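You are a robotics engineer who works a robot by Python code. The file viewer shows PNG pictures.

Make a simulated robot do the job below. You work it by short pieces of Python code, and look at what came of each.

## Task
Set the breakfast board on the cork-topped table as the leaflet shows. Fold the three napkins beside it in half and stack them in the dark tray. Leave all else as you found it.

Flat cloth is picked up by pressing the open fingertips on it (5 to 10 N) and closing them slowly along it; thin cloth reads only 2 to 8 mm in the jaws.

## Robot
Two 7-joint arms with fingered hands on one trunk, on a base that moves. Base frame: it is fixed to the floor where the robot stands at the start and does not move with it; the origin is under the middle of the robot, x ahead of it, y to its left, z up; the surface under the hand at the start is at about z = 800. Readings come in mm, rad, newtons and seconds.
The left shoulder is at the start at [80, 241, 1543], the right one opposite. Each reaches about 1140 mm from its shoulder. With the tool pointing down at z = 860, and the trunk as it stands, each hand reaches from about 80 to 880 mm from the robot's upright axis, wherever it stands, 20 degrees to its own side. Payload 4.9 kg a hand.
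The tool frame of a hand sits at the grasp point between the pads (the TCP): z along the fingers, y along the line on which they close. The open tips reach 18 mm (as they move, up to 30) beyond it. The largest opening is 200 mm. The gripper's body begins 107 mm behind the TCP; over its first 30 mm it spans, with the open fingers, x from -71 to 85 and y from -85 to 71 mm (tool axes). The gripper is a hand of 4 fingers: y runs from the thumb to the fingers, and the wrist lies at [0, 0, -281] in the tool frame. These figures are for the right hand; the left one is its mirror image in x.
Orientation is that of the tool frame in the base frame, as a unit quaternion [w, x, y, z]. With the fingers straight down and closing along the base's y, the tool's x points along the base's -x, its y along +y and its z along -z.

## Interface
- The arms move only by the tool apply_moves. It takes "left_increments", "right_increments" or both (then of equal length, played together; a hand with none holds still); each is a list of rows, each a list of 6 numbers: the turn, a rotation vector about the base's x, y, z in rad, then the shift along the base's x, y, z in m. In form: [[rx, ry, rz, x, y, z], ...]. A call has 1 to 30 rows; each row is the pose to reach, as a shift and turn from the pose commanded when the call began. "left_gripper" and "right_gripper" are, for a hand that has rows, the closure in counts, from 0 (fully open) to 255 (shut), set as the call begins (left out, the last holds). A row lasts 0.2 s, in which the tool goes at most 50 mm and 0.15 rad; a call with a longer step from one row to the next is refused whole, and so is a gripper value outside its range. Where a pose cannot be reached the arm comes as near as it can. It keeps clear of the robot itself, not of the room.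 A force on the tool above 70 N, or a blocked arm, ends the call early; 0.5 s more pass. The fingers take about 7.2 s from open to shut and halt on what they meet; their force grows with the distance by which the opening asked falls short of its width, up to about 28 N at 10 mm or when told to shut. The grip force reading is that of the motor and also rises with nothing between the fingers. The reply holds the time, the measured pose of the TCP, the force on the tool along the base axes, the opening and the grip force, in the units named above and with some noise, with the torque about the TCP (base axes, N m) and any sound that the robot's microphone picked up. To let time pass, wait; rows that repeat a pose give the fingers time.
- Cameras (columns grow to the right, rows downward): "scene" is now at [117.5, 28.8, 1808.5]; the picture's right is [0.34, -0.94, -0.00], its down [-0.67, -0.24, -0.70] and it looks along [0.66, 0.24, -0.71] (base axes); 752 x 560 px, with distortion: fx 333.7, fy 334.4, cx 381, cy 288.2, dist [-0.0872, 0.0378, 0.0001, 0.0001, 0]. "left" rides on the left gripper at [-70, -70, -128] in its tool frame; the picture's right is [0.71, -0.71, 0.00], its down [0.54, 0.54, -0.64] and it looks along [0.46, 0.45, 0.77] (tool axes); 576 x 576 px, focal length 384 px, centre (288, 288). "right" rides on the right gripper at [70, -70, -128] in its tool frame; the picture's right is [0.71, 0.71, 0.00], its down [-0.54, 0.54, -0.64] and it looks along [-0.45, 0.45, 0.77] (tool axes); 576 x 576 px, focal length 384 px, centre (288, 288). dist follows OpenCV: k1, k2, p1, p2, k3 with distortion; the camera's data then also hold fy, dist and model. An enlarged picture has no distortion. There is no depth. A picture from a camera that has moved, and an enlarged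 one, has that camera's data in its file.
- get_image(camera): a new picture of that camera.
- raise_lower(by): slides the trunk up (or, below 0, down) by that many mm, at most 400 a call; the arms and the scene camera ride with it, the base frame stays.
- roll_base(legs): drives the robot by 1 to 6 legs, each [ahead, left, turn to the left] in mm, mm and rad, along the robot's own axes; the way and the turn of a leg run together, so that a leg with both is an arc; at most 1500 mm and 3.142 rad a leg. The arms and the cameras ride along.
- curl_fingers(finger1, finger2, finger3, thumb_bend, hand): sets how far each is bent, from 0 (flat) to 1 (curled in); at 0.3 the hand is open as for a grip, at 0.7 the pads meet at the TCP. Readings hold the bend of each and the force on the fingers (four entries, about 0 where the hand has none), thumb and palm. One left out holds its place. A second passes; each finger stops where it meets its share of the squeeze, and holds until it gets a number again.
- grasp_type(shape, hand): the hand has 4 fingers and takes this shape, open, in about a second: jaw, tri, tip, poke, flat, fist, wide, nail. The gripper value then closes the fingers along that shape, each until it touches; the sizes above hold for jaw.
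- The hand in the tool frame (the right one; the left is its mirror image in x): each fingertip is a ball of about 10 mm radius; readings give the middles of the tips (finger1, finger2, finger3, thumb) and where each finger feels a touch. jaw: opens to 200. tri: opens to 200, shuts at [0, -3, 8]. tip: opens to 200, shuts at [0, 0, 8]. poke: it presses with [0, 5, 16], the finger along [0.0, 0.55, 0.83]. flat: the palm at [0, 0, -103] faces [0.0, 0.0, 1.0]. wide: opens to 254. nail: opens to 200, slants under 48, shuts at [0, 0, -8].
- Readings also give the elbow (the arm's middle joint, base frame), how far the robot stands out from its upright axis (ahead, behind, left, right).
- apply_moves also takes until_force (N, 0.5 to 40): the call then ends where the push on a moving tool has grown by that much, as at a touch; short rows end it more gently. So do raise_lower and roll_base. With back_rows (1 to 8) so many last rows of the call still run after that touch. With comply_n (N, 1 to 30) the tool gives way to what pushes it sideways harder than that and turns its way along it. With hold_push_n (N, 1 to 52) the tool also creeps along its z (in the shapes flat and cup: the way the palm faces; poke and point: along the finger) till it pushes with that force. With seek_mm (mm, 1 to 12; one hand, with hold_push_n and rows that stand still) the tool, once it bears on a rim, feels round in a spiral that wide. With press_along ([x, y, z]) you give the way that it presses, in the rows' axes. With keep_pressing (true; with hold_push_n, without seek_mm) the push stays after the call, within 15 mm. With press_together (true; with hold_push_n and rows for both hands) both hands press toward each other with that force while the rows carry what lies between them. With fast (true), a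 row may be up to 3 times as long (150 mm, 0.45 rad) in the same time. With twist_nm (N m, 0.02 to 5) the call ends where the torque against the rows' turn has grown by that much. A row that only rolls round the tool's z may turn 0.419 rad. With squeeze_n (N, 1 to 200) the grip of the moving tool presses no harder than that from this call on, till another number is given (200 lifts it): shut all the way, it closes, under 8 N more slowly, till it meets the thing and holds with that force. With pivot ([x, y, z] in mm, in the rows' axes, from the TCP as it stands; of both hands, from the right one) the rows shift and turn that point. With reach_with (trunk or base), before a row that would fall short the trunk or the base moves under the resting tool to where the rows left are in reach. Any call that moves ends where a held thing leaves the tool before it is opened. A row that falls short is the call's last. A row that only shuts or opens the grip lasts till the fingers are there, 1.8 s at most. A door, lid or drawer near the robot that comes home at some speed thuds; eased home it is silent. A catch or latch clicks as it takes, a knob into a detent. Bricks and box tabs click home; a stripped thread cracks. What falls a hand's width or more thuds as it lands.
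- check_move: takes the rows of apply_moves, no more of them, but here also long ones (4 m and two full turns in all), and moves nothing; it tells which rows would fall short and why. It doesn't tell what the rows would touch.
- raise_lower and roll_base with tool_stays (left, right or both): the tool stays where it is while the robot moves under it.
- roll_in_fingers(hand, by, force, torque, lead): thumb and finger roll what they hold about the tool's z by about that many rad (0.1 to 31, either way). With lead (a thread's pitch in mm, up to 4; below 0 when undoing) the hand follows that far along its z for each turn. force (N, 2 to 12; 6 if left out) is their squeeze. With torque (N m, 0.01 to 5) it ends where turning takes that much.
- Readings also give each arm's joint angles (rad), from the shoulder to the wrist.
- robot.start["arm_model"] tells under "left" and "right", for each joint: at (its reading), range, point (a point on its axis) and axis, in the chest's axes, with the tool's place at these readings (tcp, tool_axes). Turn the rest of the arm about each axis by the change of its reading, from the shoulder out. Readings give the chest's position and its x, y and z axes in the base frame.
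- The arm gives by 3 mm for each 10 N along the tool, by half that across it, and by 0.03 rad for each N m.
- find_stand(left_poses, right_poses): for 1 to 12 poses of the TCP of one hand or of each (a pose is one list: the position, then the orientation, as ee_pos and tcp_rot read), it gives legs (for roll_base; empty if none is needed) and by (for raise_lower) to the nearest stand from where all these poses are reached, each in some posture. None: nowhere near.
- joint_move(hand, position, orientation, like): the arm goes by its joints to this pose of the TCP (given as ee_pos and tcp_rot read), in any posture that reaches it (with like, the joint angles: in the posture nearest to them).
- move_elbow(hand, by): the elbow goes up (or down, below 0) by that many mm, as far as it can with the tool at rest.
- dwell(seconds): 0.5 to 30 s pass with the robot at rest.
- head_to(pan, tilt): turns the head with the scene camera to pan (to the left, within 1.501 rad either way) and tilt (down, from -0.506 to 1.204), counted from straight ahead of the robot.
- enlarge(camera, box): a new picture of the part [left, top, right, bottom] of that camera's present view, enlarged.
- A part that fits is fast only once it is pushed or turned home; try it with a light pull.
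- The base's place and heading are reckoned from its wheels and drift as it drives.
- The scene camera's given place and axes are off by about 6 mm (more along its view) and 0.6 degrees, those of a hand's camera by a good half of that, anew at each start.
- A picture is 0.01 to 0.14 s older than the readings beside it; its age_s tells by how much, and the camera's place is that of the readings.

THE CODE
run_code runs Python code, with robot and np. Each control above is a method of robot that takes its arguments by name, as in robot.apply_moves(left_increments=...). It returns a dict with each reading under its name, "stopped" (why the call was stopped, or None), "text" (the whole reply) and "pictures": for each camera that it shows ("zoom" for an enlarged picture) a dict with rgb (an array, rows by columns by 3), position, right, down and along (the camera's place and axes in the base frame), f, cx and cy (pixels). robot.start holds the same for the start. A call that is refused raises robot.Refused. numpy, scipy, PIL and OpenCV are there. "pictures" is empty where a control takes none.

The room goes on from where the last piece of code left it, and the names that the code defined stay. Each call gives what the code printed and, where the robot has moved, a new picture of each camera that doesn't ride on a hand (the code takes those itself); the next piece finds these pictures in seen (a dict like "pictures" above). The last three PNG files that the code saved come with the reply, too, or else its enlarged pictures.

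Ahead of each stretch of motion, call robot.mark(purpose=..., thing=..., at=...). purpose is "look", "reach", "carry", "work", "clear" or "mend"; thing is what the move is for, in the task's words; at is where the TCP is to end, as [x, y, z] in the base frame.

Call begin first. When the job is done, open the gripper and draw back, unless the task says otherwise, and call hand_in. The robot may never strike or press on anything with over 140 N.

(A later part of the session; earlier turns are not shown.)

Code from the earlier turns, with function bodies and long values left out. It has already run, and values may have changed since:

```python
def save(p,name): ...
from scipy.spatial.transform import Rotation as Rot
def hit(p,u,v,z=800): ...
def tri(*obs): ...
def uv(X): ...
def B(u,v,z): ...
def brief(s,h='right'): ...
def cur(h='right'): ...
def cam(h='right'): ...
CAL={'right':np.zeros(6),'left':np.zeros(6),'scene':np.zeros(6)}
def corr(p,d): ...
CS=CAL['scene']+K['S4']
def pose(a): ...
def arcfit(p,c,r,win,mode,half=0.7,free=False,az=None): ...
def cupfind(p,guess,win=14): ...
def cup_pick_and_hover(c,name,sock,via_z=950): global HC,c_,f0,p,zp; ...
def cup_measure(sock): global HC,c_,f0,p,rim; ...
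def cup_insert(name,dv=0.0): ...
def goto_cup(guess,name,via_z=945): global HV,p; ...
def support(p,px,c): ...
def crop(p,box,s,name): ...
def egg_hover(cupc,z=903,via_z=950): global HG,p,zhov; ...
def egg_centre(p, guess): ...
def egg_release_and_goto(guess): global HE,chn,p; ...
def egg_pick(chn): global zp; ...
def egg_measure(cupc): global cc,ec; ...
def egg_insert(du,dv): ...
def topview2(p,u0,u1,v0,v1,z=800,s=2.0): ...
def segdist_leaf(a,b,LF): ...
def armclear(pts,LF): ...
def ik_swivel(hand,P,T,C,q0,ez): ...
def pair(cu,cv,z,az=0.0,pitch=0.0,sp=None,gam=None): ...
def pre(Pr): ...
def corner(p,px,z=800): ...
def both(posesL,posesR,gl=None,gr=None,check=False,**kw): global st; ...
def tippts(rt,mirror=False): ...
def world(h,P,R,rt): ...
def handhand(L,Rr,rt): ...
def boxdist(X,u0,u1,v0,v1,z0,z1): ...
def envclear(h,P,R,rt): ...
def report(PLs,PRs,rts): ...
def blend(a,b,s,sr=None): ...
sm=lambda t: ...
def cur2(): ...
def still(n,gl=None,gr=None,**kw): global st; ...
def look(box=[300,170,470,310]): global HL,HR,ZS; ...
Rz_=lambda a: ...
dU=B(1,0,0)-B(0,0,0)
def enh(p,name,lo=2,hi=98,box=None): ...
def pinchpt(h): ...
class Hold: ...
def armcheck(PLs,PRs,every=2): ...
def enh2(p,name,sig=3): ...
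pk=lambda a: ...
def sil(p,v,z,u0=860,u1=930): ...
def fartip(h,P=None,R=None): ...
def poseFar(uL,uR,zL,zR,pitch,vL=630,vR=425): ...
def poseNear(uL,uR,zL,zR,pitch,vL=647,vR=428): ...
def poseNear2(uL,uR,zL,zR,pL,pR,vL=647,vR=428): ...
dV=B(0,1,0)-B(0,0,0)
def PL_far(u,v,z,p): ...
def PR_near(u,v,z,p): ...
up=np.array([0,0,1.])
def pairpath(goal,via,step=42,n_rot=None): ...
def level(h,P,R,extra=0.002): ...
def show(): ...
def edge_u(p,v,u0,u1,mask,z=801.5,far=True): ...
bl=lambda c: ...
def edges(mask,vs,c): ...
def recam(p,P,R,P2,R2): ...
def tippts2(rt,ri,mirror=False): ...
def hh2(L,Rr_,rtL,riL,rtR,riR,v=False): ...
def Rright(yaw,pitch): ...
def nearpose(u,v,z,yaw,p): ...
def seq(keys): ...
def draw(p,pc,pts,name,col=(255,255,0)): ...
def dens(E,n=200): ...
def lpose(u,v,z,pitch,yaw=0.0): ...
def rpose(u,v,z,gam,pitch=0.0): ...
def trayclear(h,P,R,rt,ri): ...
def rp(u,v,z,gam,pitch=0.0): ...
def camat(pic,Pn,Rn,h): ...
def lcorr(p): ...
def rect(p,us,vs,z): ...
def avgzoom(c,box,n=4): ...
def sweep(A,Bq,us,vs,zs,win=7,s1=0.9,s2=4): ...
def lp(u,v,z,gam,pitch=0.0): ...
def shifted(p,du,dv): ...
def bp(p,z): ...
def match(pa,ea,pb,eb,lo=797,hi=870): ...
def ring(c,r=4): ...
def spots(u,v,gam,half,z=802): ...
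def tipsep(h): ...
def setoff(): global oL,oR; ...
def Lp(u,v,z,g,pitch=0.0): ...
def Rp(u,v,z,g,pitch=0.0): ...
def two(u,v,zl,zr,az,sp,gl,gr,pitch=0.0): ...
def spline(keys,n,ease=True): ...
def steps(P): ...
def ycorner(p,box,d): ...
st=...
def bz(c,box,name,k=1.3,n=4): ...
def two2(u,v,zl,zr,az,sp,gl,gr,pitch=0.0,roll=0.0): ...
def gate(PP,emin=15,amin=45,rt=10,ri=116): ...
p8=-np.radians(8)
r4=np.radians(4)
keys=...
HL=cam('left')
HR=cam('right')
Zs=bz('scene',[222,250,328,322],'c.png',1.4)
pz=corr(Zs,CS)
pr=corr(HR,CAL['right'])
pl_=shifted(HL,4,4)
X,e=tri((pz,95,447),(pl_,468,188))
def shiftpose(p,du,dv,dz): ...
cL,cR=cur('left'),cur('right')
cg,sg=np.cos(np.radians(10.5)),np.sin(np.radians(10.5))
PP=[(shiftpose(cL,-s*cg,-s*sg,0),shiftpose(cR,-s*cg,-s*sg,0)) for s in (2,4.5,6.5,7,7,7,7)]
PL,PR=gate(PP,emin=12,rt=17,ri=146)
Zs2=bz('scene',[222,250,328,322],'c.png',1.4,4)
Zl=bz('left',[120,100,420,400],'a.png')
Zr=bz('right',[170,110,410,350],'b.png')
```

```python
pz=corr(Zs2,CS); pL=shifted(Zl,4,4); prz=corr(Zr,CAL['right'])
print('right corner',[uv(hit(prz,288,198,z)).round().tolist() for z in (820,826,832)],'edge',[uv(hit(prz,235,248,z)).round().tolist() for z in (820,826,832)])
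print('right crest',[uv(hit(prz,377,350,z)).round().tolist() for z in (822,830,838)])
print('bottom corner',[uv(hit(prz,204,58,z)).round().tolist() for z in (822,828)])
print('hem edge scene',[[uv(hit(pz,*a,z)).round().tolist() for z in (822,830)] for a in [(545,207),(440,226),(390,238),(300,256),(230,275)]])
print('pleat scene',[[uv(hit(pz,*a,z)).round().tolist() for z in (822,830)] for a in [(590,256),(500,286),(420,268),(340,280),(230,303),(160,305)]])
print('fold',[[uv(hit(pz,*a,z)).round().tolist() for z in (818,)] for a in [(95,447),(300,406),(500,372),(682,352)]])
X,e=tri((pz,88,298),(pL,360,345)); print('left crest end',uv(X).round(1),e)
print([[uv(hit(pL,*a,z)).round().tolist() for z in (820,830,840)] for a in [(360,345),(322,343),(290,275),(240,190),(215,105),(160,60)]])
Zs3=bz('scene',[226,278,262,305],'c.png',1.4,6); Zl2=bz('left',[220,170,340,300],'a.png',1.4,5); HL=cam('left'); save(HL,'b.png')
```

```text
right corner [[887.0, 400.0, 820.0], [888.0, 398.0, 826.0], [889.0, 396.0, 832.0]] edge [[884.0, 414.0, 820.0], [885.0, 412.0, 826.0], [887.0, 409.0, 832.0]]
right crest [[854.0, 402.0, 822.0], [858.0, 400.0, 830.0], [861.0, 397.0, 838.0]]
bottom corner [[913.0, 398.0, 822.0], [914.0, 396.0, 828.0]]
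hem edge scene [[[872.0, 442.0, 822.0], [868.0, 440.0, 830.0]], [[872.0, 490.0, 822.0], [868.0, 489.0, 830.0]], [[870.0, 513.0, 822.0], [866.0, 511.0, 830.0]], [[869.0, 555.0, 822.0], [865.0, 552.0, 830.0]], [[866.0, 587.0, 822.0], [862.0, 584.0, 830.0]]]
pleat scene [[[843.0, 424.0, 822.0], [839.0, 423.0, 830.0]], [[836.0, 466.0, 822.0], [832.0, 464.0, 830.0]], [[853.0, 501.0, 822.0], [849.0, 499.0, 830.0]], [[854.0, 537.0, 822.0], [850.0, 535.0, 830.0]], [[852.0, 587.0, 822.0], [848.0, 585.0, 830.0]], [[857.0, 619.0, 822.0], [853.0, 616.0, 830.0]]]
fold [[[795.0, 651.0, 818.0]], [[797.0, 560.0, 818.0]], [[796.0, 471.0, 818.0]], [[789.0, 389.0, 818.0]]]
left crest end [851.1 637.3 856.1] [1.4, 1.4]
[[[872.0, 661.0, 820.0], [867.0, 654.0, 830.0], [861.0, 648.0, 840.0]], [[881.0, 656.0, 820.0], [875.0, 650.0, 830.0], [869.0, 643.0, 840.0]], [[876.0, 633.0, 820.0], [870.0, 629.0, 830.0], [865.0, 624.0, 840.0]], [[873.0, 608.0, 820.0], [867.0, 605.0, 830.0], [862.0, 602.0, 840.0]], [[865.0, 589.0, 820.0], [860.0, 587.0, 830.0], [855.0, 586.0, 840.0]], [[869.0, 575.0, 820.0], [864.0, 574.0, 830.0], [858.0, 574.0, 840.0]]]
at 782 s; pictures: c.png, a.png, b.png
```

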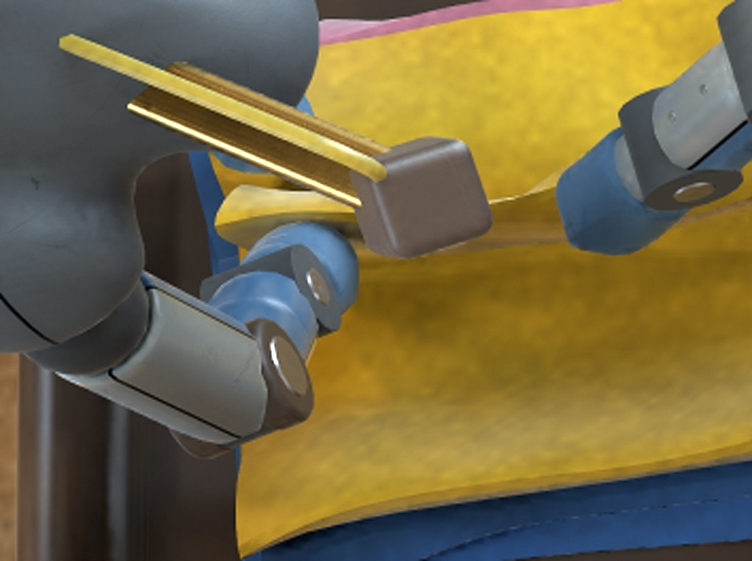

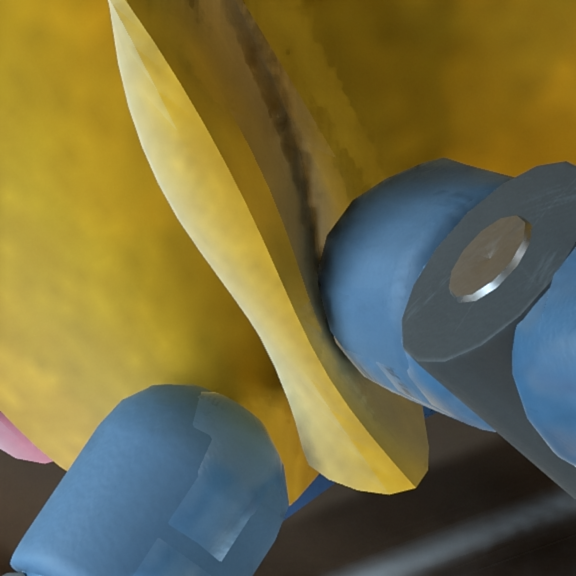

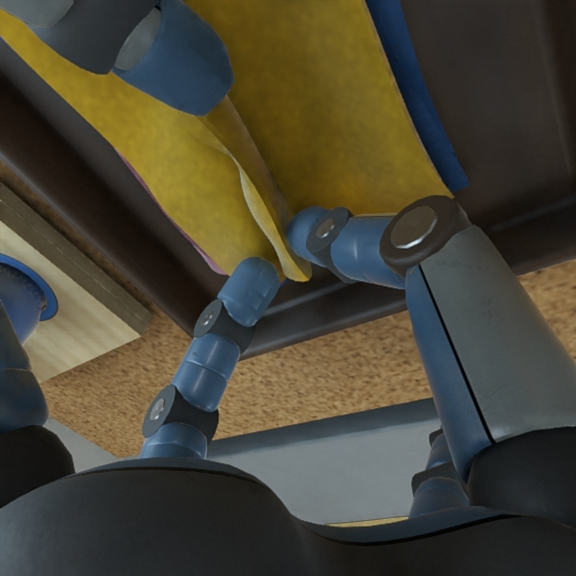

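```python
def hp(h,u,v,z,g,pitch=0.0,roll=0.0):
    R=(lp if h=='left' else rpose)(0,0,0,g,pitch)[1]; R=Rot.from_rotvec(dU*roll*(-1 if h=='left' else 1)).as_matrix()@R
    return (B(u,v,z),R)
a=uv(cur('left')[0]); b=uv(cur('right')[0])
kl=[(0,a[0],a[1],a[2],10.5,p8,r4),(0.5,843,627.5,847,13.5,p8*0.45,r4*0.45),(1,828,623.5,846,15.5,0,0)]
kr=[(0,b[0],b[1],b[2],10.5,p8,r4),(0.35,856,413,850,12,p8*0.6,r4*0.6),(1,846,416.5,849,14,0,0)]
PP=[(hp('left',*x),hp('right',*y)) for x,y in zip(spline(kl,8),spline(kr,8))]; PP+= [PP[-1]]*2
print([round(hh2(x,y,21,146,28,146),1) for x,y in PP],trayclear('left',*PP[-1][0],21,146),trayclear('right',*PP[-1][1],28,146))
PL,PR=gate(PP,emin=10,rt=26,ri=146)
robot.mark(purpose='work',thing='yellow napkin',at=[float(x) for x in B(828,623.5,846)])
both(PL,PR,gl=226,gr=208); print(tipsep('left'),tipsep('right'))
for h in ('left','right'):
    P,R=cur(h); print(h,[uv(P+R@np.array(t)).round() for t in st[h+'_fingertips']])
Zs2=bz('scene',[222,255,328,327],'c.png',1.4,4); Zl=bz('left',[100,80,420,400],'a.png'); Zr=bz('right',[150,100,430,380],'b.png')
```

```text
[np.float64(11.7), np.float64(11.3), np.float64(10.8), np.float64(10.2), np.float64(9.3), np.float64(8.1), np.float64(7.3), np.float64(6.8), np.float64(6.8), np.float64(6.8)] [37.5, 63.9, 108.7, 42.1] [48.5, 44.1, 32.0, 119.1]
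(5, 0.032) (3, 0.031) 6.8 {'leaf': 155, 'tray': 27, 'board': 81, 'holder': 397} [73, 159]
t 784.3 stop None | pos [939.8 437.  846. ] uv [828.06 623.31 846.  ] F [0.1, 0.0, 0.2] w 24.1 g 0.0 | elbow [ 488.13  827.94 1257.  ] q [1.265, 0.894, -1.967, 1.662, 0.834, -1.325, 0.904] chest z 1549.6
t 784.3 stop None | pos [913.8 231.3 849.2] uv [845.51 416.71 849.2 ] F [0.7, -0.4, -0.7] w 35.5 g 0.1 | elbow [ 756.9    75.44 1359.  ] q [-0.007, 1.173, -2.049, 1.253, 1.285, -1.012, -1.934] chest z 1549.6
42.0 56.0
left [array([867., 482., 859.]), array([848., 629., 839.]), array([790., 762., 857.]), array([808., 618., 837.])]
right [array([880., 275., 862.]), array([818., 410., 841.]), array([810., 558., 863.]), array([872., 423., 841.])]
at 784 s; pictures: scene, c.png, a.png, b.png
```

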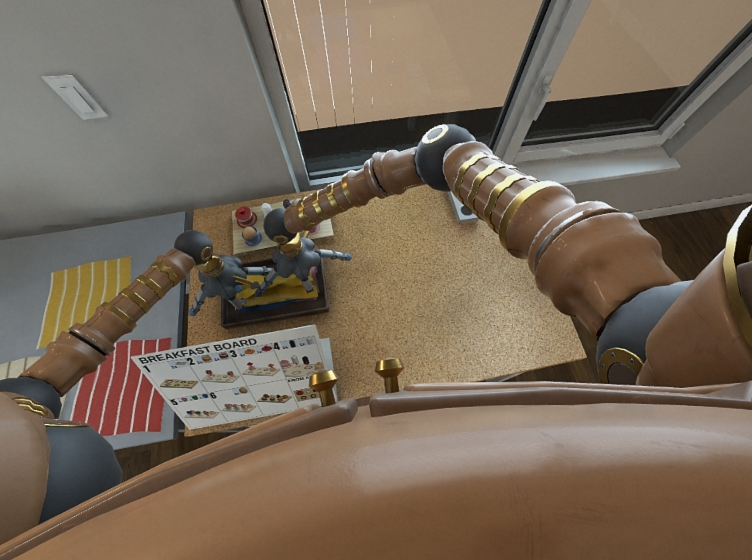

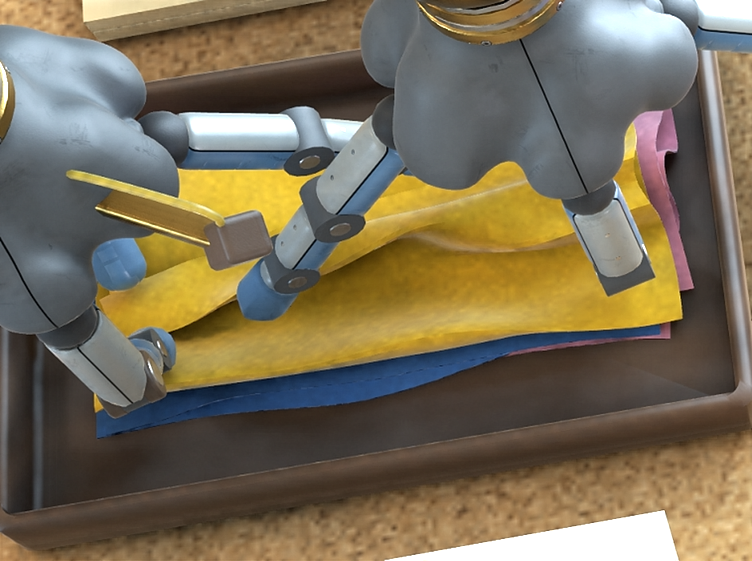

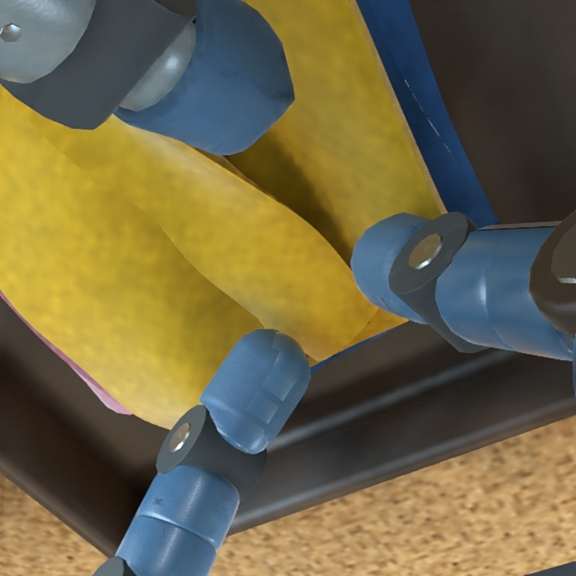

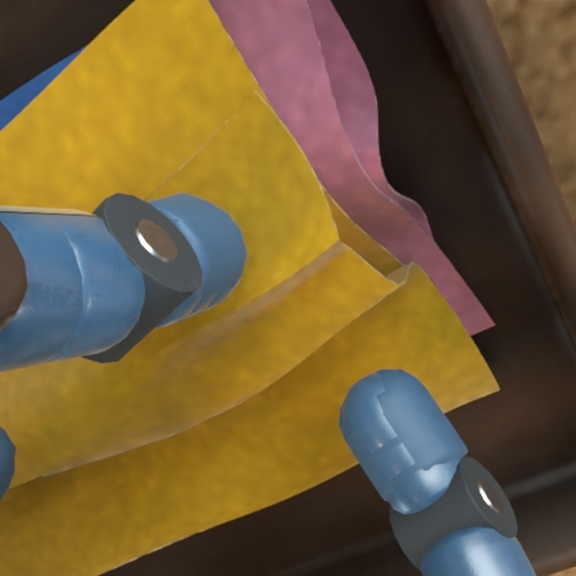

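```python
pz=corr(Zs2,CS); pL=shifted(Zl,4,4); prz=corr(Zr,CAL['right'])
X,e=tri((pz,102,298),(pL,318,360)); print('left corner',uv(X).round(1),e)
print('left hem edge'); match(pL,[(262,322),(230,297),(200,272),(170,235),(135,195),(90,165)],pz,[(102,298),(140,282),(175,266),(210,257),(275,245),(360,222)],800,850)
print([[uv(hit(pL,*a,z)).round().tolist() for z in (816,822,828)] for a in [(262,322),(200,272),(135,195)]])
print([[uv(hit(pz,*a,z)).round().tolist() for z in (816,822,828)] for a in [(140,282),(175,266),(360,222),(450,200),(525,182)]])
print('left crest'); match(pL,[(380,300),(350,265),(300,215),(240,172)],pz,[(120,345),(170,333),(205,315),(240,298),(300,285)],810,870)
X,e=tri((pz,634,158),(prz,256,91)); print('right corner',uv(X).round(1),e)
print([[uv(hit(prz,*a,z)).round().tolist() for z in (820,826)] for a in [(256,91),(205,140),(152,192),(340,240),(400,285),(412,263)]])
```

```text
left corner [846.6 643.4 825.5] [0.1, 0.1]
left hem edge
(262, 322) []
(230, 297) []
(200, 272) []
(170, 235) []
(135, 195) []
(90, 165) []
[[[857.0, 630.0, 816.0], [855.0, 627.0, 822.0], [852.0, 624.0, 828.0]], [[863.0, 609.0, 816.0], [860.0, 606.0, 822.0], [857.0, 603.0, 828.0]], [[863.0, 583.0, 816.0], [860.0, 581.0, 822.0], [857.0, 580.0, 828.0]]]
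[[[856.0, 630.0, 816.0], [853.0, 628.0, 822.0], [850.0, 625.0, 828.0]], [[861.0, 614.0, 816.0], [858.0, 612.0, 822.0], [855.0, 610.0, 828.0]], [[867.0, 529.0, 816.0], [864.0, 528.0, 822.0], [860.0, 526.0, 828.0]], [[870.0, 488.0, 816.0], [867.0, 486.0, 822.0], [863.0, 485.0, 828.0]], [[872.0, 453.0, 816.0], [869.0, 451.0, 822.0], [866.0, 450.0, 828.0]]]
left crest
(380, 300) [[823.0, 636.0, 823.0]]
(350, 265) [[826.0, 625.0, 819.0]]
(300, 215) [[829.0, 605.0, 821.0]]
(240, 172) [[838.0, 591.0, 815.0]]
right corner [882.2 403.8 801.4] [0.5, 0.5]
[[[887.0, 400.0, 820.0], [889.0, 399.0, 826.0]], [[885.0, 414.0, 820.0], [886.0, 412.0, 826.0]], [[881.0, 430.0, 820.0], [883.0, 427.0, 826.0]], [[851.0, 402.0, 820.0], [854.0, 401.0, 826.0]], [[834.0, 396.0, 820.0], [838.0, 395.0, 826.0]], [[838.0, 391.0, 820.0], [842.0, 391.0, 826.0]]]
at 784 s; pictures: none, as the robot has not moved
```

```python
a=uv(cur('left')[0]); b=uv(cur('right')[0])
F0={h:np.array(st[h+'_wrist_force']) for h in ('left','right')}
kl=[(0,a[0],a[1],a[2],15.5),(0.45,826.5,618,843,15.5),(1,826.3,617.5,831,15.5)]
kr=[(0,b[0],b[1],b[2],14),(0.45,845.5,416.5,843,14.5),(1,845.5,416.5,831,14.5)]
PP=[(hp('left',*x),hp('right',*y)) for x,y in zip(spline(kl,7),spline(kr,7))]; PP+= [PP[-1]]*2
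print([round(hh2(x,y,21,146,28,146),1) for x,y in PP],trayclear('left',*PP[-1][0],21,146),trayclear('right',*PP[-1][1],28,146))
PL,PR=gate(PP,emin=8,rt=26,ri=146)
robot.mark(purpose='work',thing='yellow napkin',at=[float(x) for x in B(826.3,617.5,831)])
both(PL,PR); print(tipsep('left'),tipsep('right'))
for h in ('left','right'):
    P,R=cur(h); print(h,[uv(P+R@np.array(t)).round(1) for t in st[h+'_fingertips']],st[h+'_finger forces'],st.get(h+'_mean force'),F0[h])
Zs2=bz('scene',[222,255,328,327],'c.png',1.4,4); Zl=bz('left',[100,80,420,400],'a.png'); Zr=bz('right',[150,100,430,380],'b.png')
```

```text
[np.float64(6.8), np.float64(6.0), np.float64(5.3), np.float64(5.1), np.float64(4.9), np.float64(4.9), np.float64(4.9), np.float64(4.9), np.float64(4.9)] [28.1, 57.4, 100.6, 38.8] [39.5, 36.0, 25.5, 116.9]
(4, 0.005) (4, 0.009) 4.9 {'leaf': 155, 'tray': 24, 'board': 85, 'holder': 404} [67, 173]
Traceback (most recent call last):
  File "code391", line 7, in <module>
    PL,PR=gate(PP,emin=8,rt=26,ri=146)
          ~~~~^^^^^^^^^^^^^^^^^^^^^^^^
  File "code374", line 14, in gate
    assert hm>5 and min(ec.values())>emin and min(am)>amin
           ^^^^^^^^^^^^^^^^^^^^^^^^^^^^^^^^^^^^^^^^^^^^^^^
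AssertionError
at 784 s; pictures: none, as the robot has not moved
```

```python
kl=[(0,a[0],a[1],a[2],15.5),(0.45,826.5,618,843,17),(1,826.3,617.5,831,17)]
kr=[(0,b[0],b[1],b[2],14),(0.45,845.5,416.5,843,15),(1,845.5,416.5,831,15)]
PP=[(hp('left',*x),hp('right',*y)) for x,y in zip(spline(kl,7),spline(kr,7))]; PP+= [PP[-1]]*2
PL,PR=gate(PP,emin=8,rt=26,ri=146)
robot.mark(purpose='work',thing='yellow napkin',at=[float(x) for x in B(826.3,617.5,831)])
both(PL,PR); print(tipsep('left'),tipsep('right'))
for h in ('left','right'):
    P,R=cur(h); print(h,[uv(P+R@np.array(t)).round(1) for t in st[h+'_fingertips']],st[h+'_finger forces'],st.get(h+'_mean force'),F0[h])
Zs2=bz('scene',[222,255,328,327],'c.png',1.4,4); Zl=bz('left',[100,80,420,400],'a.png'); Zr=bz('right',[150,100,430,380],'b.png')
```

```text
(4, 0.011) (4, 0.011) 7.5 {'leaf': 155, 'tray': 25, 'board': 85, 'holder': 404} [66, 173]
t 786.6 stop None | pos [936.9 431.9 831.5] uv [826.28 617.72 831.5 ] F [-0.9, 0.1, 0.7] w 24.1 g 0.1 | elbow [ 487.22  822.64 1251.  ] q [1.26, 0.878, -1.981, 1.639, 0.819, -1.299, 0.929] chest z 1549.4
t 786.6 stop None | pos [914.  231.3 831.3] uv [845.7  416.75 831.3 ] F [2.2, 0.2, 1.1] w 37.7 g 0.0 | elbow [ 749.83   84.16 1347.  ] q [-0.03, 1.143, -2.047, 1.196, 1.288, -1.004, -1.984] chest z 1549.4
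42.0 56.7
left [array([868.6, 477.5, 844.6]), array([846.3, 623.4, 824.1]), array([784.9, 755.7, 842.3]), array([805.9, 611.8, 822.7])] [0.0, 0.0, 0.0, 0.0, 0.0, 0.0] [-0.88, 0.03, 0.69] [0.1 0.  0.2]
right [array([883.6, 276.2, 845.1]), array([818.3, 409. , 823.6]), array([807.3, 557.6, 843.7]), array([872.8, 424.7, 824.2])] [0.0, 0.1, 0.1, 0.0, 0.0, 0.1] [2.15, 0.2, 1.47] [ 0.7 -0.4 -0.7]
at 787 s; pictures: scene, c.png, a.png, b.png
```

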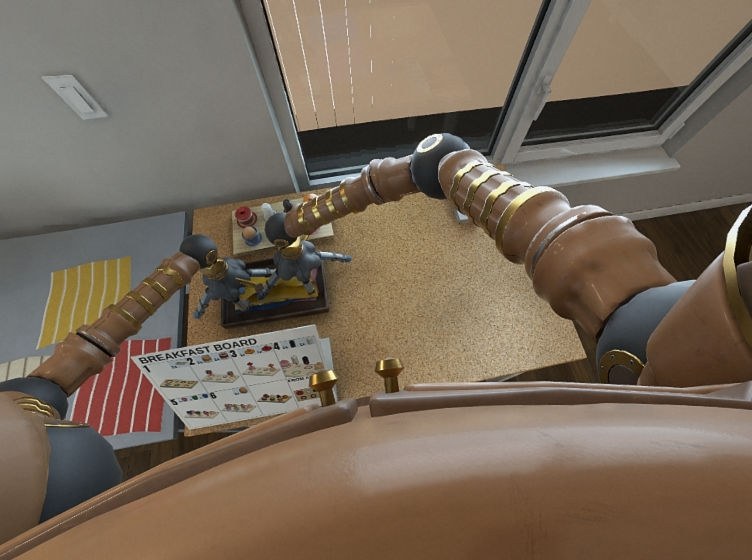

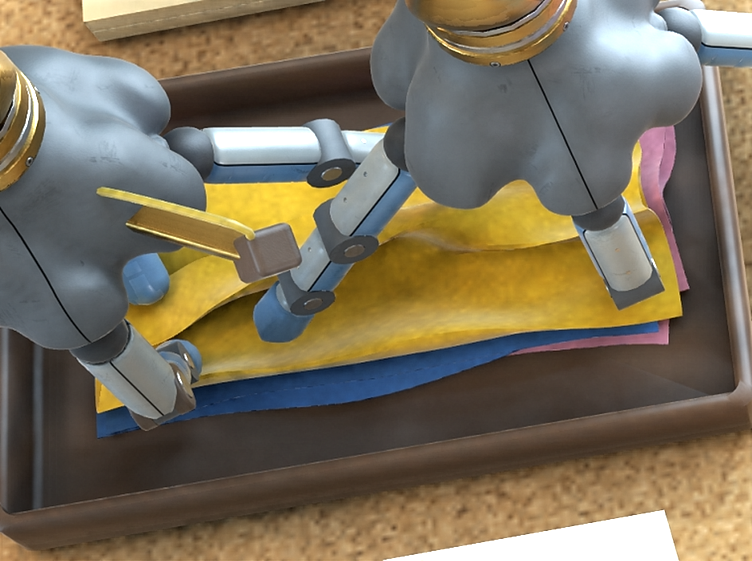

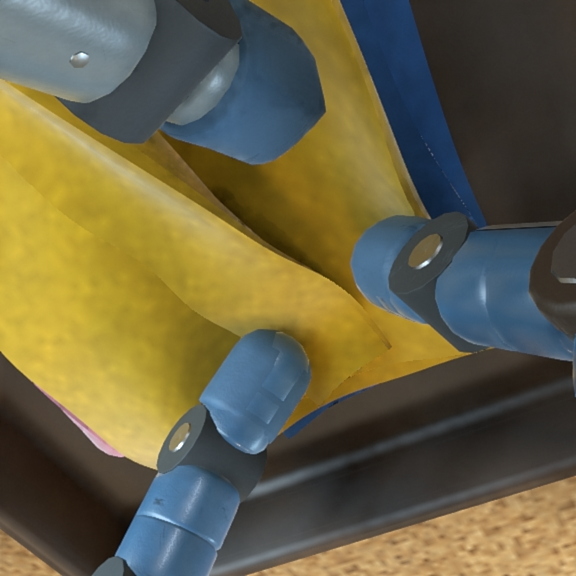

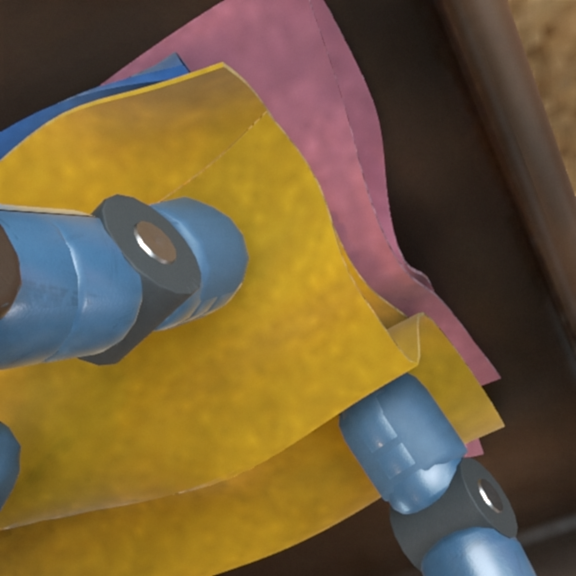

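```python
rows=[[0,0,0,0,0,-0.0012],[0,0,0,0,0,-0.002],[0,0,0,0,0,-0.002],[0,0,0,0,0,-0.002]]
st=robot.apply_moves(left_increments=rows,right_increments=rows); brief(st,'left'); brief(st,'right')
for h in ('left','right'):
    P,R=cur(h); print(h,[uv(P+R@np.array(t)).round(1) for t in st[h+'_fingertips']],st[h+'_finger forces'],st.get(h+'_mean force'),st.get(h+'_touch'))
Zs2=bz('scene',[222,255,328,327],'c.png',1.4,4); Zl=bz('left',[100,80,420,400],'a.png'); Zr=bz('right',[150,100,430,380],'b.png')
```

```text
t 787.8 stop None | pos [936.5 432.1 829.7] uv [825.85 617.83 829.7 ] F [-1.0, -0.3, 2.9] w 23.3 g 0.0 | elbow [ 487.43  821.66 1250.  ] q [1.26, 0.876, -1.983, 1.635, 0.815, -1.295, 0.927] chest z 1549.5
t 787.8 stop None | pos [913.4 231.  829.5] uv [845.18 416.33 829.5 ] F [1.8, 1.1, 1.8] w 37.4 g 0.1 | elbow [ 749.93   84.18 1346.  ] q [-0.03, 1.14, -2.047, 1.192, 1.286, -1.002, -1.986] chest z 1549.5
left [array([868.1, 477.6, 843. ]), array([844.7, 624.7, 821.4]), array([784.4, 755.8, 840.3]), array([805.5, 611.9, 820.9])] [0.0, 0.0, 0.0, 0.1, 0.0, 0.0] [-0.63, -0.2, 3.12] None
right [array([883.1, 275.8, 843.3]), array([817.7, 408.6, 821.8]), array([806.8, 557.2, 841.9]), array([872.5, 423.8, 821.8])] [0.0, 0.0, 0.0, 0.0, 0.0, 0.1] [1.79, 1.09, 1.85] None
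at 788 s; pictures: scene, c.png, a.png, b.png
```

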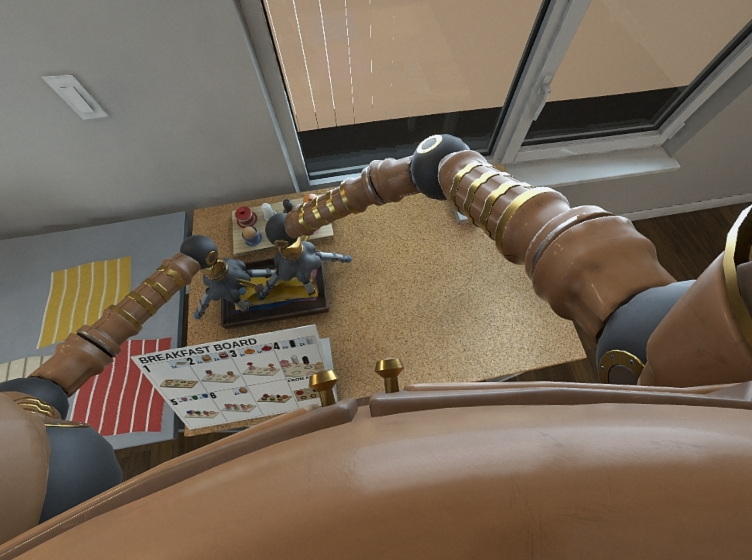

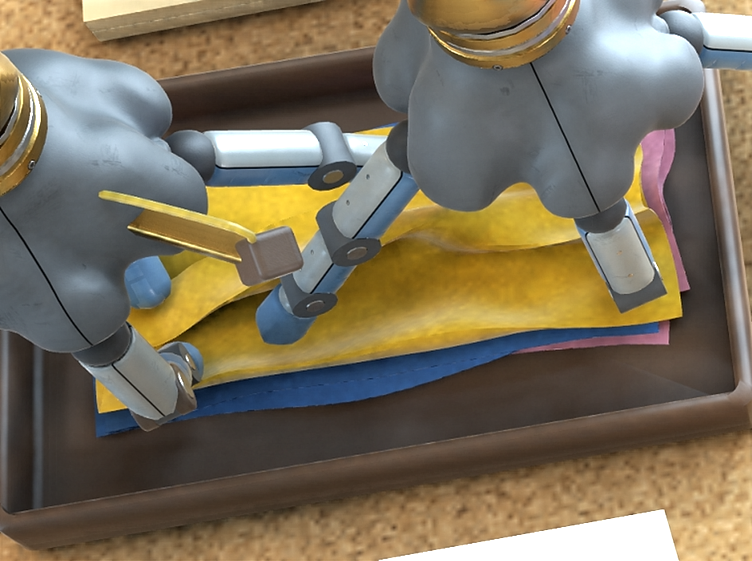

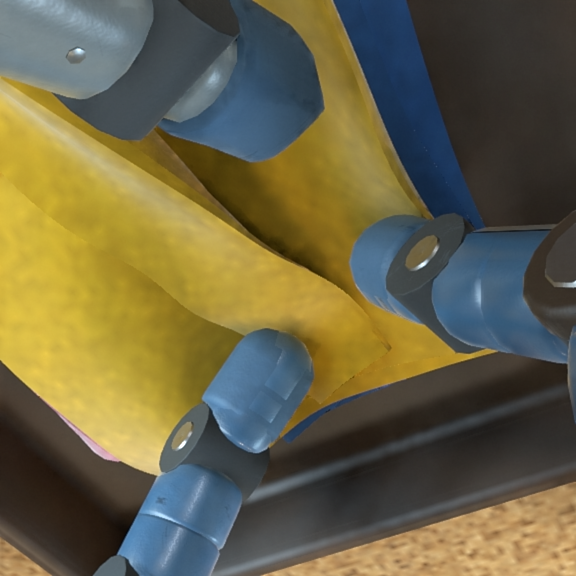

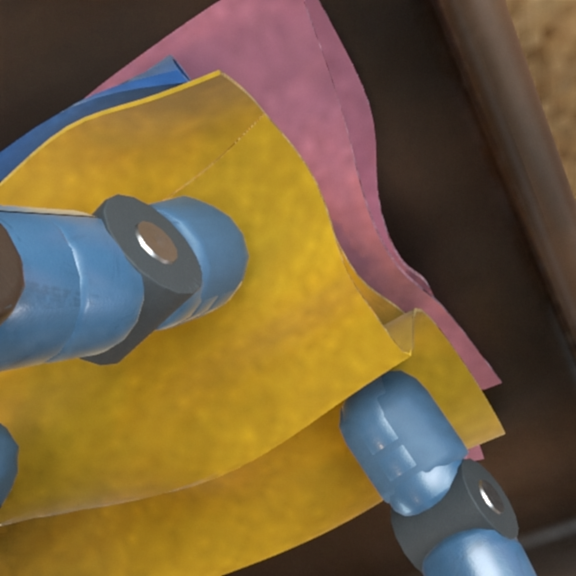

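```python
def astride(h,n,f,z):
    n=np.array(n,float); f=np.array(f,float); c=(n+f)/2; d=f-n
    return hp(h,c[0],c[1],z,np.degrees(np.arctan2(d[1],d[0]))),np.linalg.norm(d)
def gcount(span): return int(round(255-(span-18.5)*1.275))
for L_,R_ in [(((805.5,611.9),(844.7,624.7)),((817.7,408.6),(872.5,423.8))),(((804,611.9),(871,630)),((817,408.6),(886,426.5))),(((800,611),(896,635)),((816,408.6),(899,429)))]:
    (A,sa),(Bb,sb)=astride('left',*L_,829),astride('right',*R_,829)
    print(round(sa,1),round(sb,1),gcount(sa),gcount(sb),round(hh2(A,Bb,sa/2,146,sb/2,146),1),trayclear('left',*A,sa/2,146),trayclear('right',*Bb,sb/2,146))
def drag(L1,R1,n,hold=2,dz=0):
    # raw increments from the commanded pose: keeps the press
    global st
    out={}; gs={}; PPs={}
    for h,T in (('left',L1),('right',R1)):
        if T is None: continue
        P,R=cur(h); t=np.array(st[h+'_fingertips']); p1,p3=uv(P+R@t[1])[:2],uv(P+R@t[3])[:2]
        n0,f0=(p1,p3) if p1[0]<p3[0] else (p3,p1); n1,f1=np.array(T[0],float),np.array(T[1],float)
        (A0,s0),(A1,s1)=astride(h,n0,f0,0),astride(h,n1,f1,0)
        k=max(1,abs(s1-s0)/5.6); rows=[]; Ps=[]
        for i in range(1,n+hold+1):
            s=min(1,i/k); A,_=astride(h,n0+(n1-n0)*s,f0+(f1-f0)*s,0)
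            rv=Rot.from_matrix(A[1]@A0[1].T).as_rotvec(); d=A[0]-A0[0]+up*dz*min(1,i/2)
            rows.append([float(x) for x in np.r_[rv,d/1000]]); Ps.append((P+d,Rot.from_rotvec(rv).as_matrix()@R,(s0+(s1-s0)*s)/2))
        out[h+'_increments']=rows; out[h+'_gripper']=gcount(s1); PPs[h]=Ps
    N=n+hold
    for h in ('left','right'):
        if h not in PPs: PPs[h]=[cur(h)+(tipsep(h)/2,)]*N
    hm=min(hh2(a[:2],b[:2],a[2],146,b[2],146) for a,b in zip(PPs['left'],PPs['right'])); tc=min(min(trayclear(h,p[0],p[1],p[2],146)) for h in PPs for p in PPs[h])
    print('hh',round(hm,1),'tray',tc,{k:v for k,v in out.items() if 'gripper' in k}); assert hm>4 and tc>5
    st=robot.apply_moves(**out); brief(st,'left'); brief(st,'right')
    for h in ('left','right'):
        P,R=cur(h); print(h,[uv(P+R@np.array(t)).round(1) for t in st[h+'_fingertips']],st.get(h+'_mean force'))
robot.mark(purpose='work',thing='yellow napkin',at=[float(x) for x in B(837.5,621,829)])
drag(((804,611.9),(871,630)),((817,408.6),(886,426.5)),5,hold=4,dz=-0.4)
Zs2=bz('scene',[222,255,328,327],'c.png',1.4,4); Zl=bz('left',[80,80,440,440],'a.png'); Zr=bz('right',[130,80,450,400],'b.png')
```

```text
41.2 56.9 226 206 10.6 [26.8, 58.2, 103.2, 37.0] [38.2, 35.3, 23.9, 117.8]
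69.4 71.3 190 188 9.9 [26.6, 37.4, 103.7, 36.1] [38.4, 23.9, 24.2, 115.8]
99.0 85.5 152 170 11.3 [23.6, 15.0, 105.0, 31.5] [38.4, 12.1, 24.4, 114.1]
hh 3.6 tray 23.6 {'left_gripper': 190, 'right_gripper': 188}
Traceback (most recent call last):
  File "code394", line 32, in <module>
    drag(((804,611.9),(871,630)),((817,408.6),(886,426.5)),5,hold=4,dz=-0.4)
    ~~~~^^^^^^^^^^^^^^^^^^^^^^^^^^^^^^^^^^^^^^^^^^^^^^^^^^^^^^^^^^^^^^^^^^^^
  File "code394", line 27, in drag
    print('hh',round(hm,1),'tray',tc,{k:v for k,v in out.items() if 'gripper' in k}); assert hm>4 and tc>5
                                                                                             ^^^^^^^^^^^^^
AssertionError
at 788 s; pictures: none, as the robot has not moved
```

```python
drag(((804,611.9),(871,630.5)),((817,408),(885,428)),5,hold=4,dz=-0.4)
Zs2=bz('scene',[222,255,328,327],'c.png',1.4,4); Zl=bz('left',[80,80,440,440],'a.png'); Zr=bz('right',[130,80,450,400],'b.png')
```

```text
hh 6.9 tray 23.8 {'left_gripper': 190, 'right_gripper': 188}
t 790.3 stop None | pos [949.3 431.9 829.2] uv [838.41 620.3  829.2 ] F [-1.0, -1.7, 0.7] w 42.2 g 0.5 | elbow [ 499.02  820.04 1253.  ] q [1.227, 0.885, -1.96, 1.6, 0.843, -1.288, 0.871] chest z 1548.0
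t 790.3 stop None | pos [920.  231.5 828.7] uv [851.53 418.2  828.7 ] F [0.5, 0.2, 0.5] w 44.0 g 0.9 | elbow [ 750.63   90.46 1348.  ] q [-0.045, 1.15, -2.056, 1.169, 1.316, -0.99, -2.018] chest z 1548.0
left [array([872. , 491.3, 831.7]), array([866.2, 627.8, 821.9]), array([806. , 748.3, 830.5]), array([811.7, 613.7, 822. ])] [-0.63, -1.7, -0.15]
right [array([888.9, 285.2, 836.3]), array([823.1, 409.9, 821.7]), array([813.8, 550.4, 835. ]), array([880.6, 425.7, 821.1])] [0.54, 0.16, 0.1]
at 790 s; pictures: scene, c.png, a.png, b.png
```

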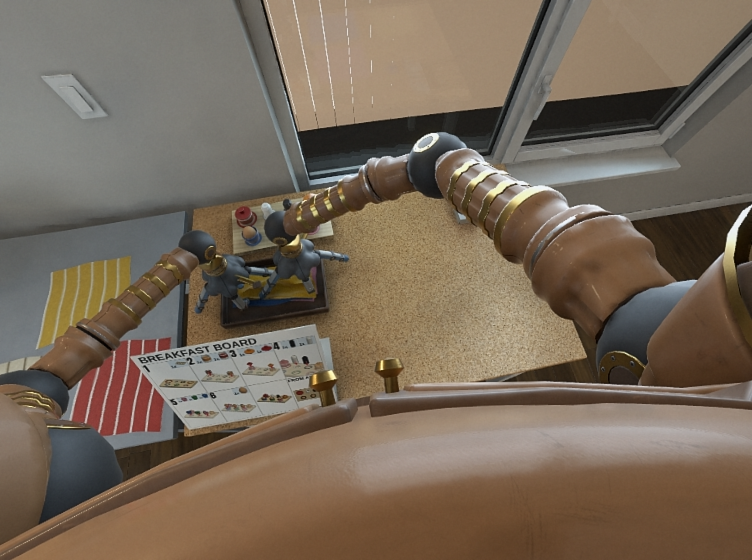

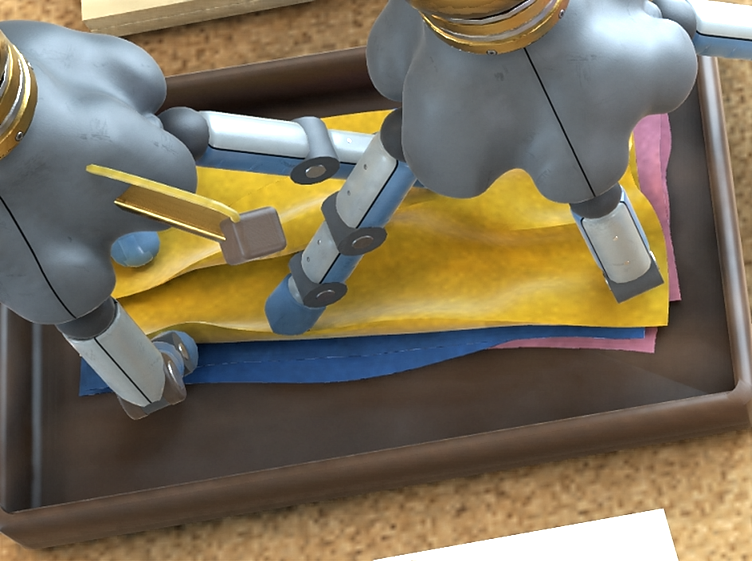

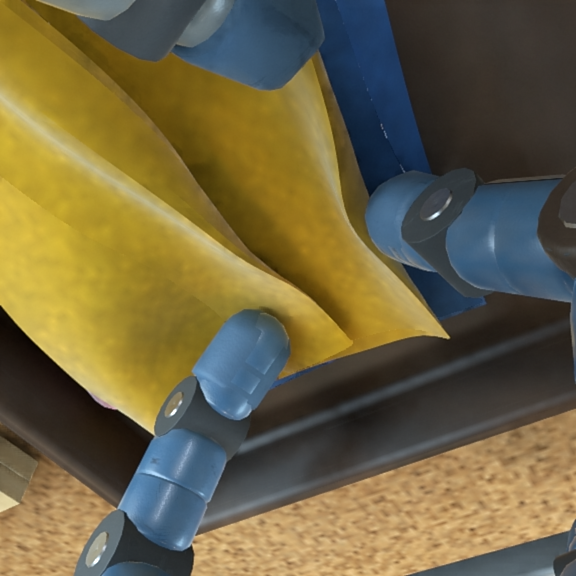

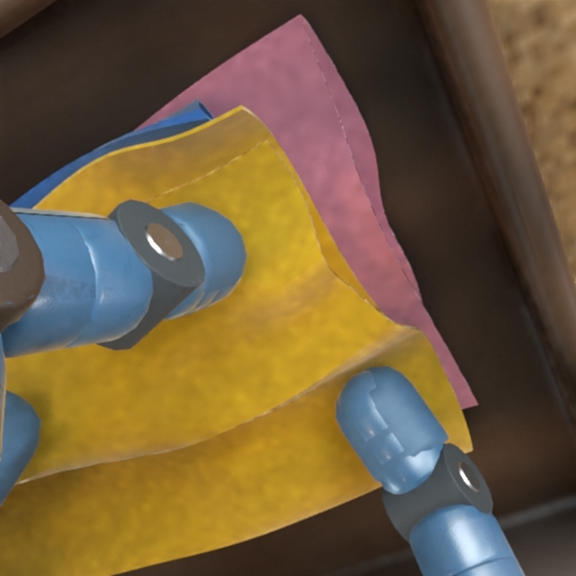

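```python
robot.mark(purpose='clear',thing='yellow napkin',at=[float(x) for x in B(830,625,890)])
rows=[[0,0,0]+[float(x) for x in (up*z)/1000] for z in (12,28,44,56,62,62)]
rl=[r[:3]+[float(x) for x in np.array(r[3:])+dV*s/1000] for r,s in zip(rows,(0,1,4,8,10,10))]
rr=[r[:3]+[float(x) for x in np.array(r[3:])-dV*s/1000] for r,s in zip(rows,(0,1,4,8,10,10))]
st=robot.apply_moves(left_increments=rl,right_increments=rr); brief(st,'left'); brief(st,'right')
for h in ('left','right'):
    P,R=cur(h); print(h,[uv(P+R@np.array(t)).round(1) for t in st[h+'_fingertips']])
Zs2=bz('scene',[222,255,328,327],'c.png',1.4,4); HL=bz('left',[0,0,440,440],'a.png'); HR=bz('right',[0,20,450,470],'b.png')
```

```text
t 792.2 stop None | pos [951.4 442.  890.6] uv [838.36 630.62 890.6 ] F [0.2, -0.9, -1.8] w 49.2 g 0.1 | elbow [ 493.81  844.49 1278.  ] q [1.265, 0.951, -1.925, 1.73, 0.894, -1.377, 0.897] chest z 1548.9
t 792.2 stop None | pos [917.9 221.4 890.3] uv [851.58 407.88 890.3 ] F [0.7, -0.5, -0.2] w 52.9 g 0.0 | elbow [ 770.43   59.92 1388.  ] q [0.031, 1.244, -2.049, 1.347, 1.318, -1.056, -1.95] chest z 1548.9
left [array([875.6, 489.7, 904.8]), array([871.7, 640.1, 882.6]), array([801.7, 772.2, 902.6]), array([803.7, 621.9, 882. ])]
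right [array([891.8, 267.2, 905.4]), array([817. , 397.9, 882.7]), array([812.8, 545.8, 899.2]), array([886.5, 417.6, 882.1])]
at 792 s; pictures: scene, c.png, a.png, b.png
```

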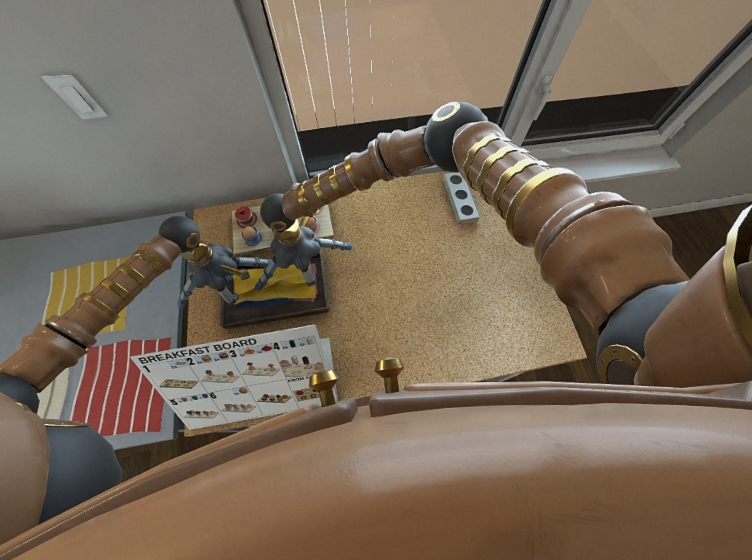

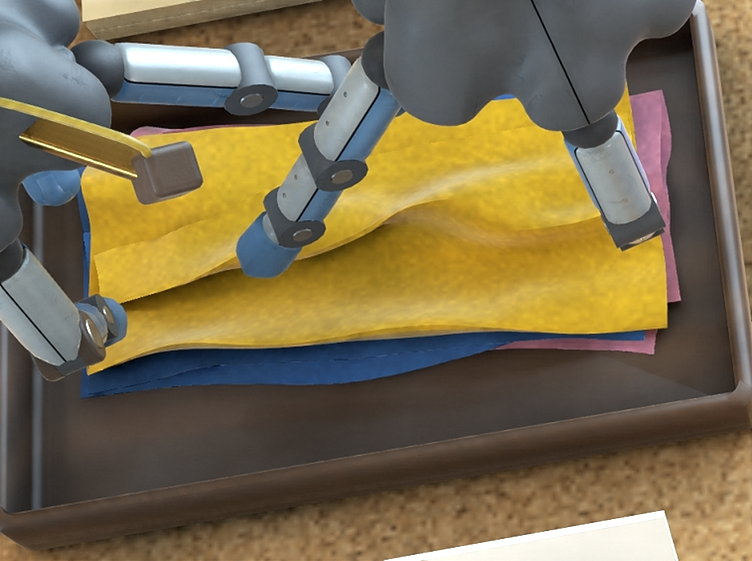

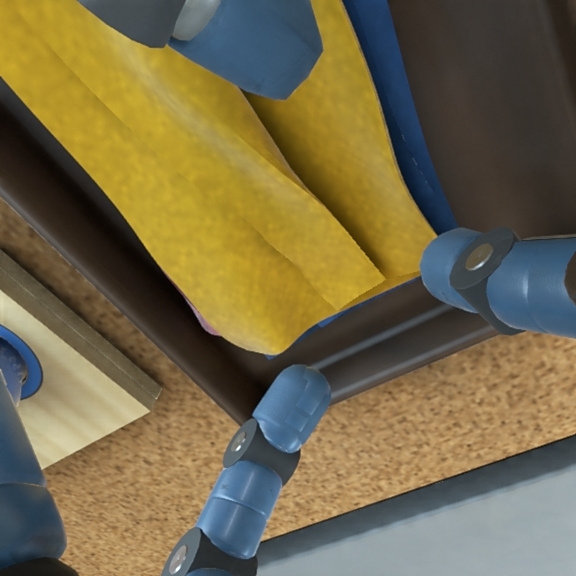

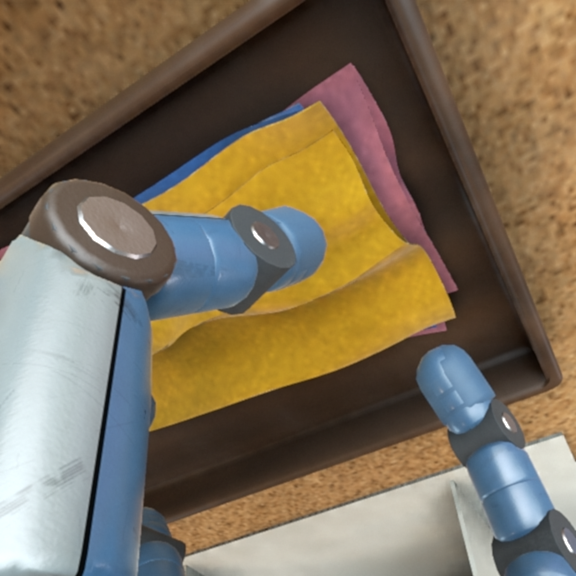

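```python
pz=corr(Zs2,CS); pL=shifted(HL,4,4); pr=corr(HR,CAL['right'])
def T(n,*o):
    X,e=tri(*o); print(n,uv(X).round(1),e)
T('top-left corner',(pz,96,256),(pL,338,310)); T('bottom-left corner',(pz,82,170),(pL,272,356)); T('crest left end',(pz,103,305),(pL,385,281))
T('fold right',(pz,666,327),(pr,455,317)); T('bottom right',(pz,627,84),(pr,319,101)); T('pink far right',(pz,663,89),(pr,352,63)); T('pink near right top',(pz,680,301),(pr,458,290)); T('pink near right bottom',(pz,654,353),(pr,446,330))
for n,a in [('top right corner',(335,128)),('top edge',(280,160)),('top edge',(220,197)),('bottom edge',(240,140)),('bottom edge',(150,200)),('pleat r',(420,245)),('pleat',(330,297)),('pleat',(200,325))]: print(n,[uv(hit(pr,*a,z)).round().tolist() for z in (818,824,830)])
for n,a in [('top edge',(285,260)),('top edge',(240,210)),('top edge',(130,130)),('top edge',(40,30)),('crest',(320,200)),('crest',(250,105)),('bottom',(215,335)),('bottom',(130,230)),('bottom',(10,90))]: print(n,[uv(hit(pL,*a,z)).round().tolist() for z in (815,822,830)])
for n,a in [('fold',(90,373)),('fold',(170,347)),('fold',(300,345)),('fold',(450,333)),('fold',(560,330)),('blue near',(80,397)),('blue near',(340,384)),('blue nr',(644,340)),('pleat',(210,277)),('pleat',(330,250)),('pleat',(410,205)),('pleat',(520,232)),('bottom',(140,140)),('bottom',(300,122)),('bottom',(500,100))]: print(n,[uv(hit(pz,*a,z)).round().tolist() for z in (812,820,828)])
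```

```text
top-left corner [868.  645.5 826.5] [0.7, 0.7]
bottom-left corner [905.1 646.1 837.2] [1.2, 1.2]
crest left end [842.4 642.8 827.5] [0.8, 0.8]
fold right [787.4 397.  814.1] [0.1, 0.1]
bottom right [906.8 398.7 828.2] [0.2, 0.2]
pink far right [909.1 384.3 813.5] [0.3, 0.3]
pink near right top [799.9 389.6 811.7] [0.0, 0.0]
pink near right bottom [778.1 404.9 809. ] [0.3, 0.3]
top right corner [[894.0, 401.0, 818.0], [896.0, 400.0, 824.0], [897.0, 398.0, 830.0]]
top edge [[895.0, 426.0, 818.0], [896.0, 424.0, 824.0], [897.0, 422.0, 830.0]]
top edge [[895.0, 456.0, 818.0], [896.0, 453.0, 824.0], [897.0, 450.0, 830.0]]
bottom edge [[908.0, 434.0, 818.0], [909.0, 432.0, 824.0], [910.0, 430.0, 830.0]]
bottom edge [[908.0, 482.0, 818.0], [909.0, 478.0, 824.0], [910.0, 475.0, 830.0]]
pleat r [[834.0, 394.0, 818.0], [837.0, 393.0, 824.0], [841.0, 392.0, 830.0]]
pleat [[831.0, 443.0, 818.0], [834.0, 441.0, 824.0], [837.0, 438.0, 830.0]]
pleat [[848.0, 508.0, 818.0], [851.0, 504.0, 824.0], [854.0, 499.0, 830.0]]
top edge [[879.0, 618.0, 815.0], [876.0, 616.0, 822.0], [873.0, 613.0, 830.0]]
top edge [[882.0, 591.0, 815.0], [878.0, 589.0, 822.0], [875.0, 588.0, 830.0]]
top edge [[897.0, 546.0, 815.0], [894.0, 546.0, 822.0], [889.0, 546.0, 830.0]]
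top edge [[899.0, 509.0, 815.0], [896.0, 510.0, 822.0], [891.0, 512.0, 830.0]]
crest [[851.0, 604.0, 815.0], [849.0, 602.0, 822.0], [846.0, 600.0, 830.0]]
crest [[853.0, 562.0, 815.0], [851.0, 562.0, 822.0], [848.0, 561.0, 830.0]]
bottom [[934.0, 633.0, 815.0], [929.0, 630.0, 822.0], [923.0, 627.0, 830.0]]
bottom [[928.0, 574.0, 815.0], [923.0, 573.0, 822.0], [918.0, 572.0, 830.0]]
bottom [[924.0, 515.0, 815.0], [920.0, 516.0, 822.0], [914.0, 518.0, 830.0]]
fold [[817.0, 655.0, 812.0], [813.0, 651.0, 820.0], [810.0, 648.0, 828.0]]
fold [[823.0, 619.0, 812.0], [819.0, 616.0, 820.0], [815.0, 613.0, 828.0]]
fold [[812.0, 561.0, 812.0], [808.0, 559.0, 820.0], [805.0, 556.0, 828.0]]
fold [[805.0, 494.0, 812.0], [801.0, 492.0, 820.0], [797.0, 490.0, 828.0]]
fold [[796.0, 445.0, 812.0], [793.0, 443.0, 820.0], [789.0, 442.0, 828.0]]
blue near [[806.0, 659.0, 812.0], [803.0, 656.0, 820.0], [799.0, 653.0, 828.0]]
blue near [[790.0, 544.0, 812.0], [786.0, 542.0, 820.0], [783.0, 540.0, 828.0]]
blue nr [[784.0, 408.0, 812.0], [781.0, 407.0, 820.0], [777.0, 406.0, 828.0]]
pleat [[854.0, 600.0, 812.0], [850.0, 597.0, 820.0], [846.0, 594.0, 828.0]]
pleat [[857.0, 545.0, 812.0], [853.0, 542.0, 820.0], [849.0, 540.0, 828.0]]
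pleat [[873.0, 507.0, 812.0], [868.0, 505.0, 820.0], [864.0, 503.0, 828.0]]
pleat [[849.0, 458.0, 812.0], [845.0, 456.0, 820.0], [841.0, 455.0, 828.0]]
bottom [[931.0, 629.0, 812.0], [927.0, 626.0, 820.0], [922.0, 623.0, 828.0]]
bottom [[926.0, 554.0, 812.0], [922.0, 552.0, 820.0], [917.0, 550.0, 828.0]]
bottom [[919.0, 461.0, 812.0], [915.0, 459.0, 820.0], [910.0, 458.0, 828.0]]
at 792 s; pictures: none, as the robot has not moved
```

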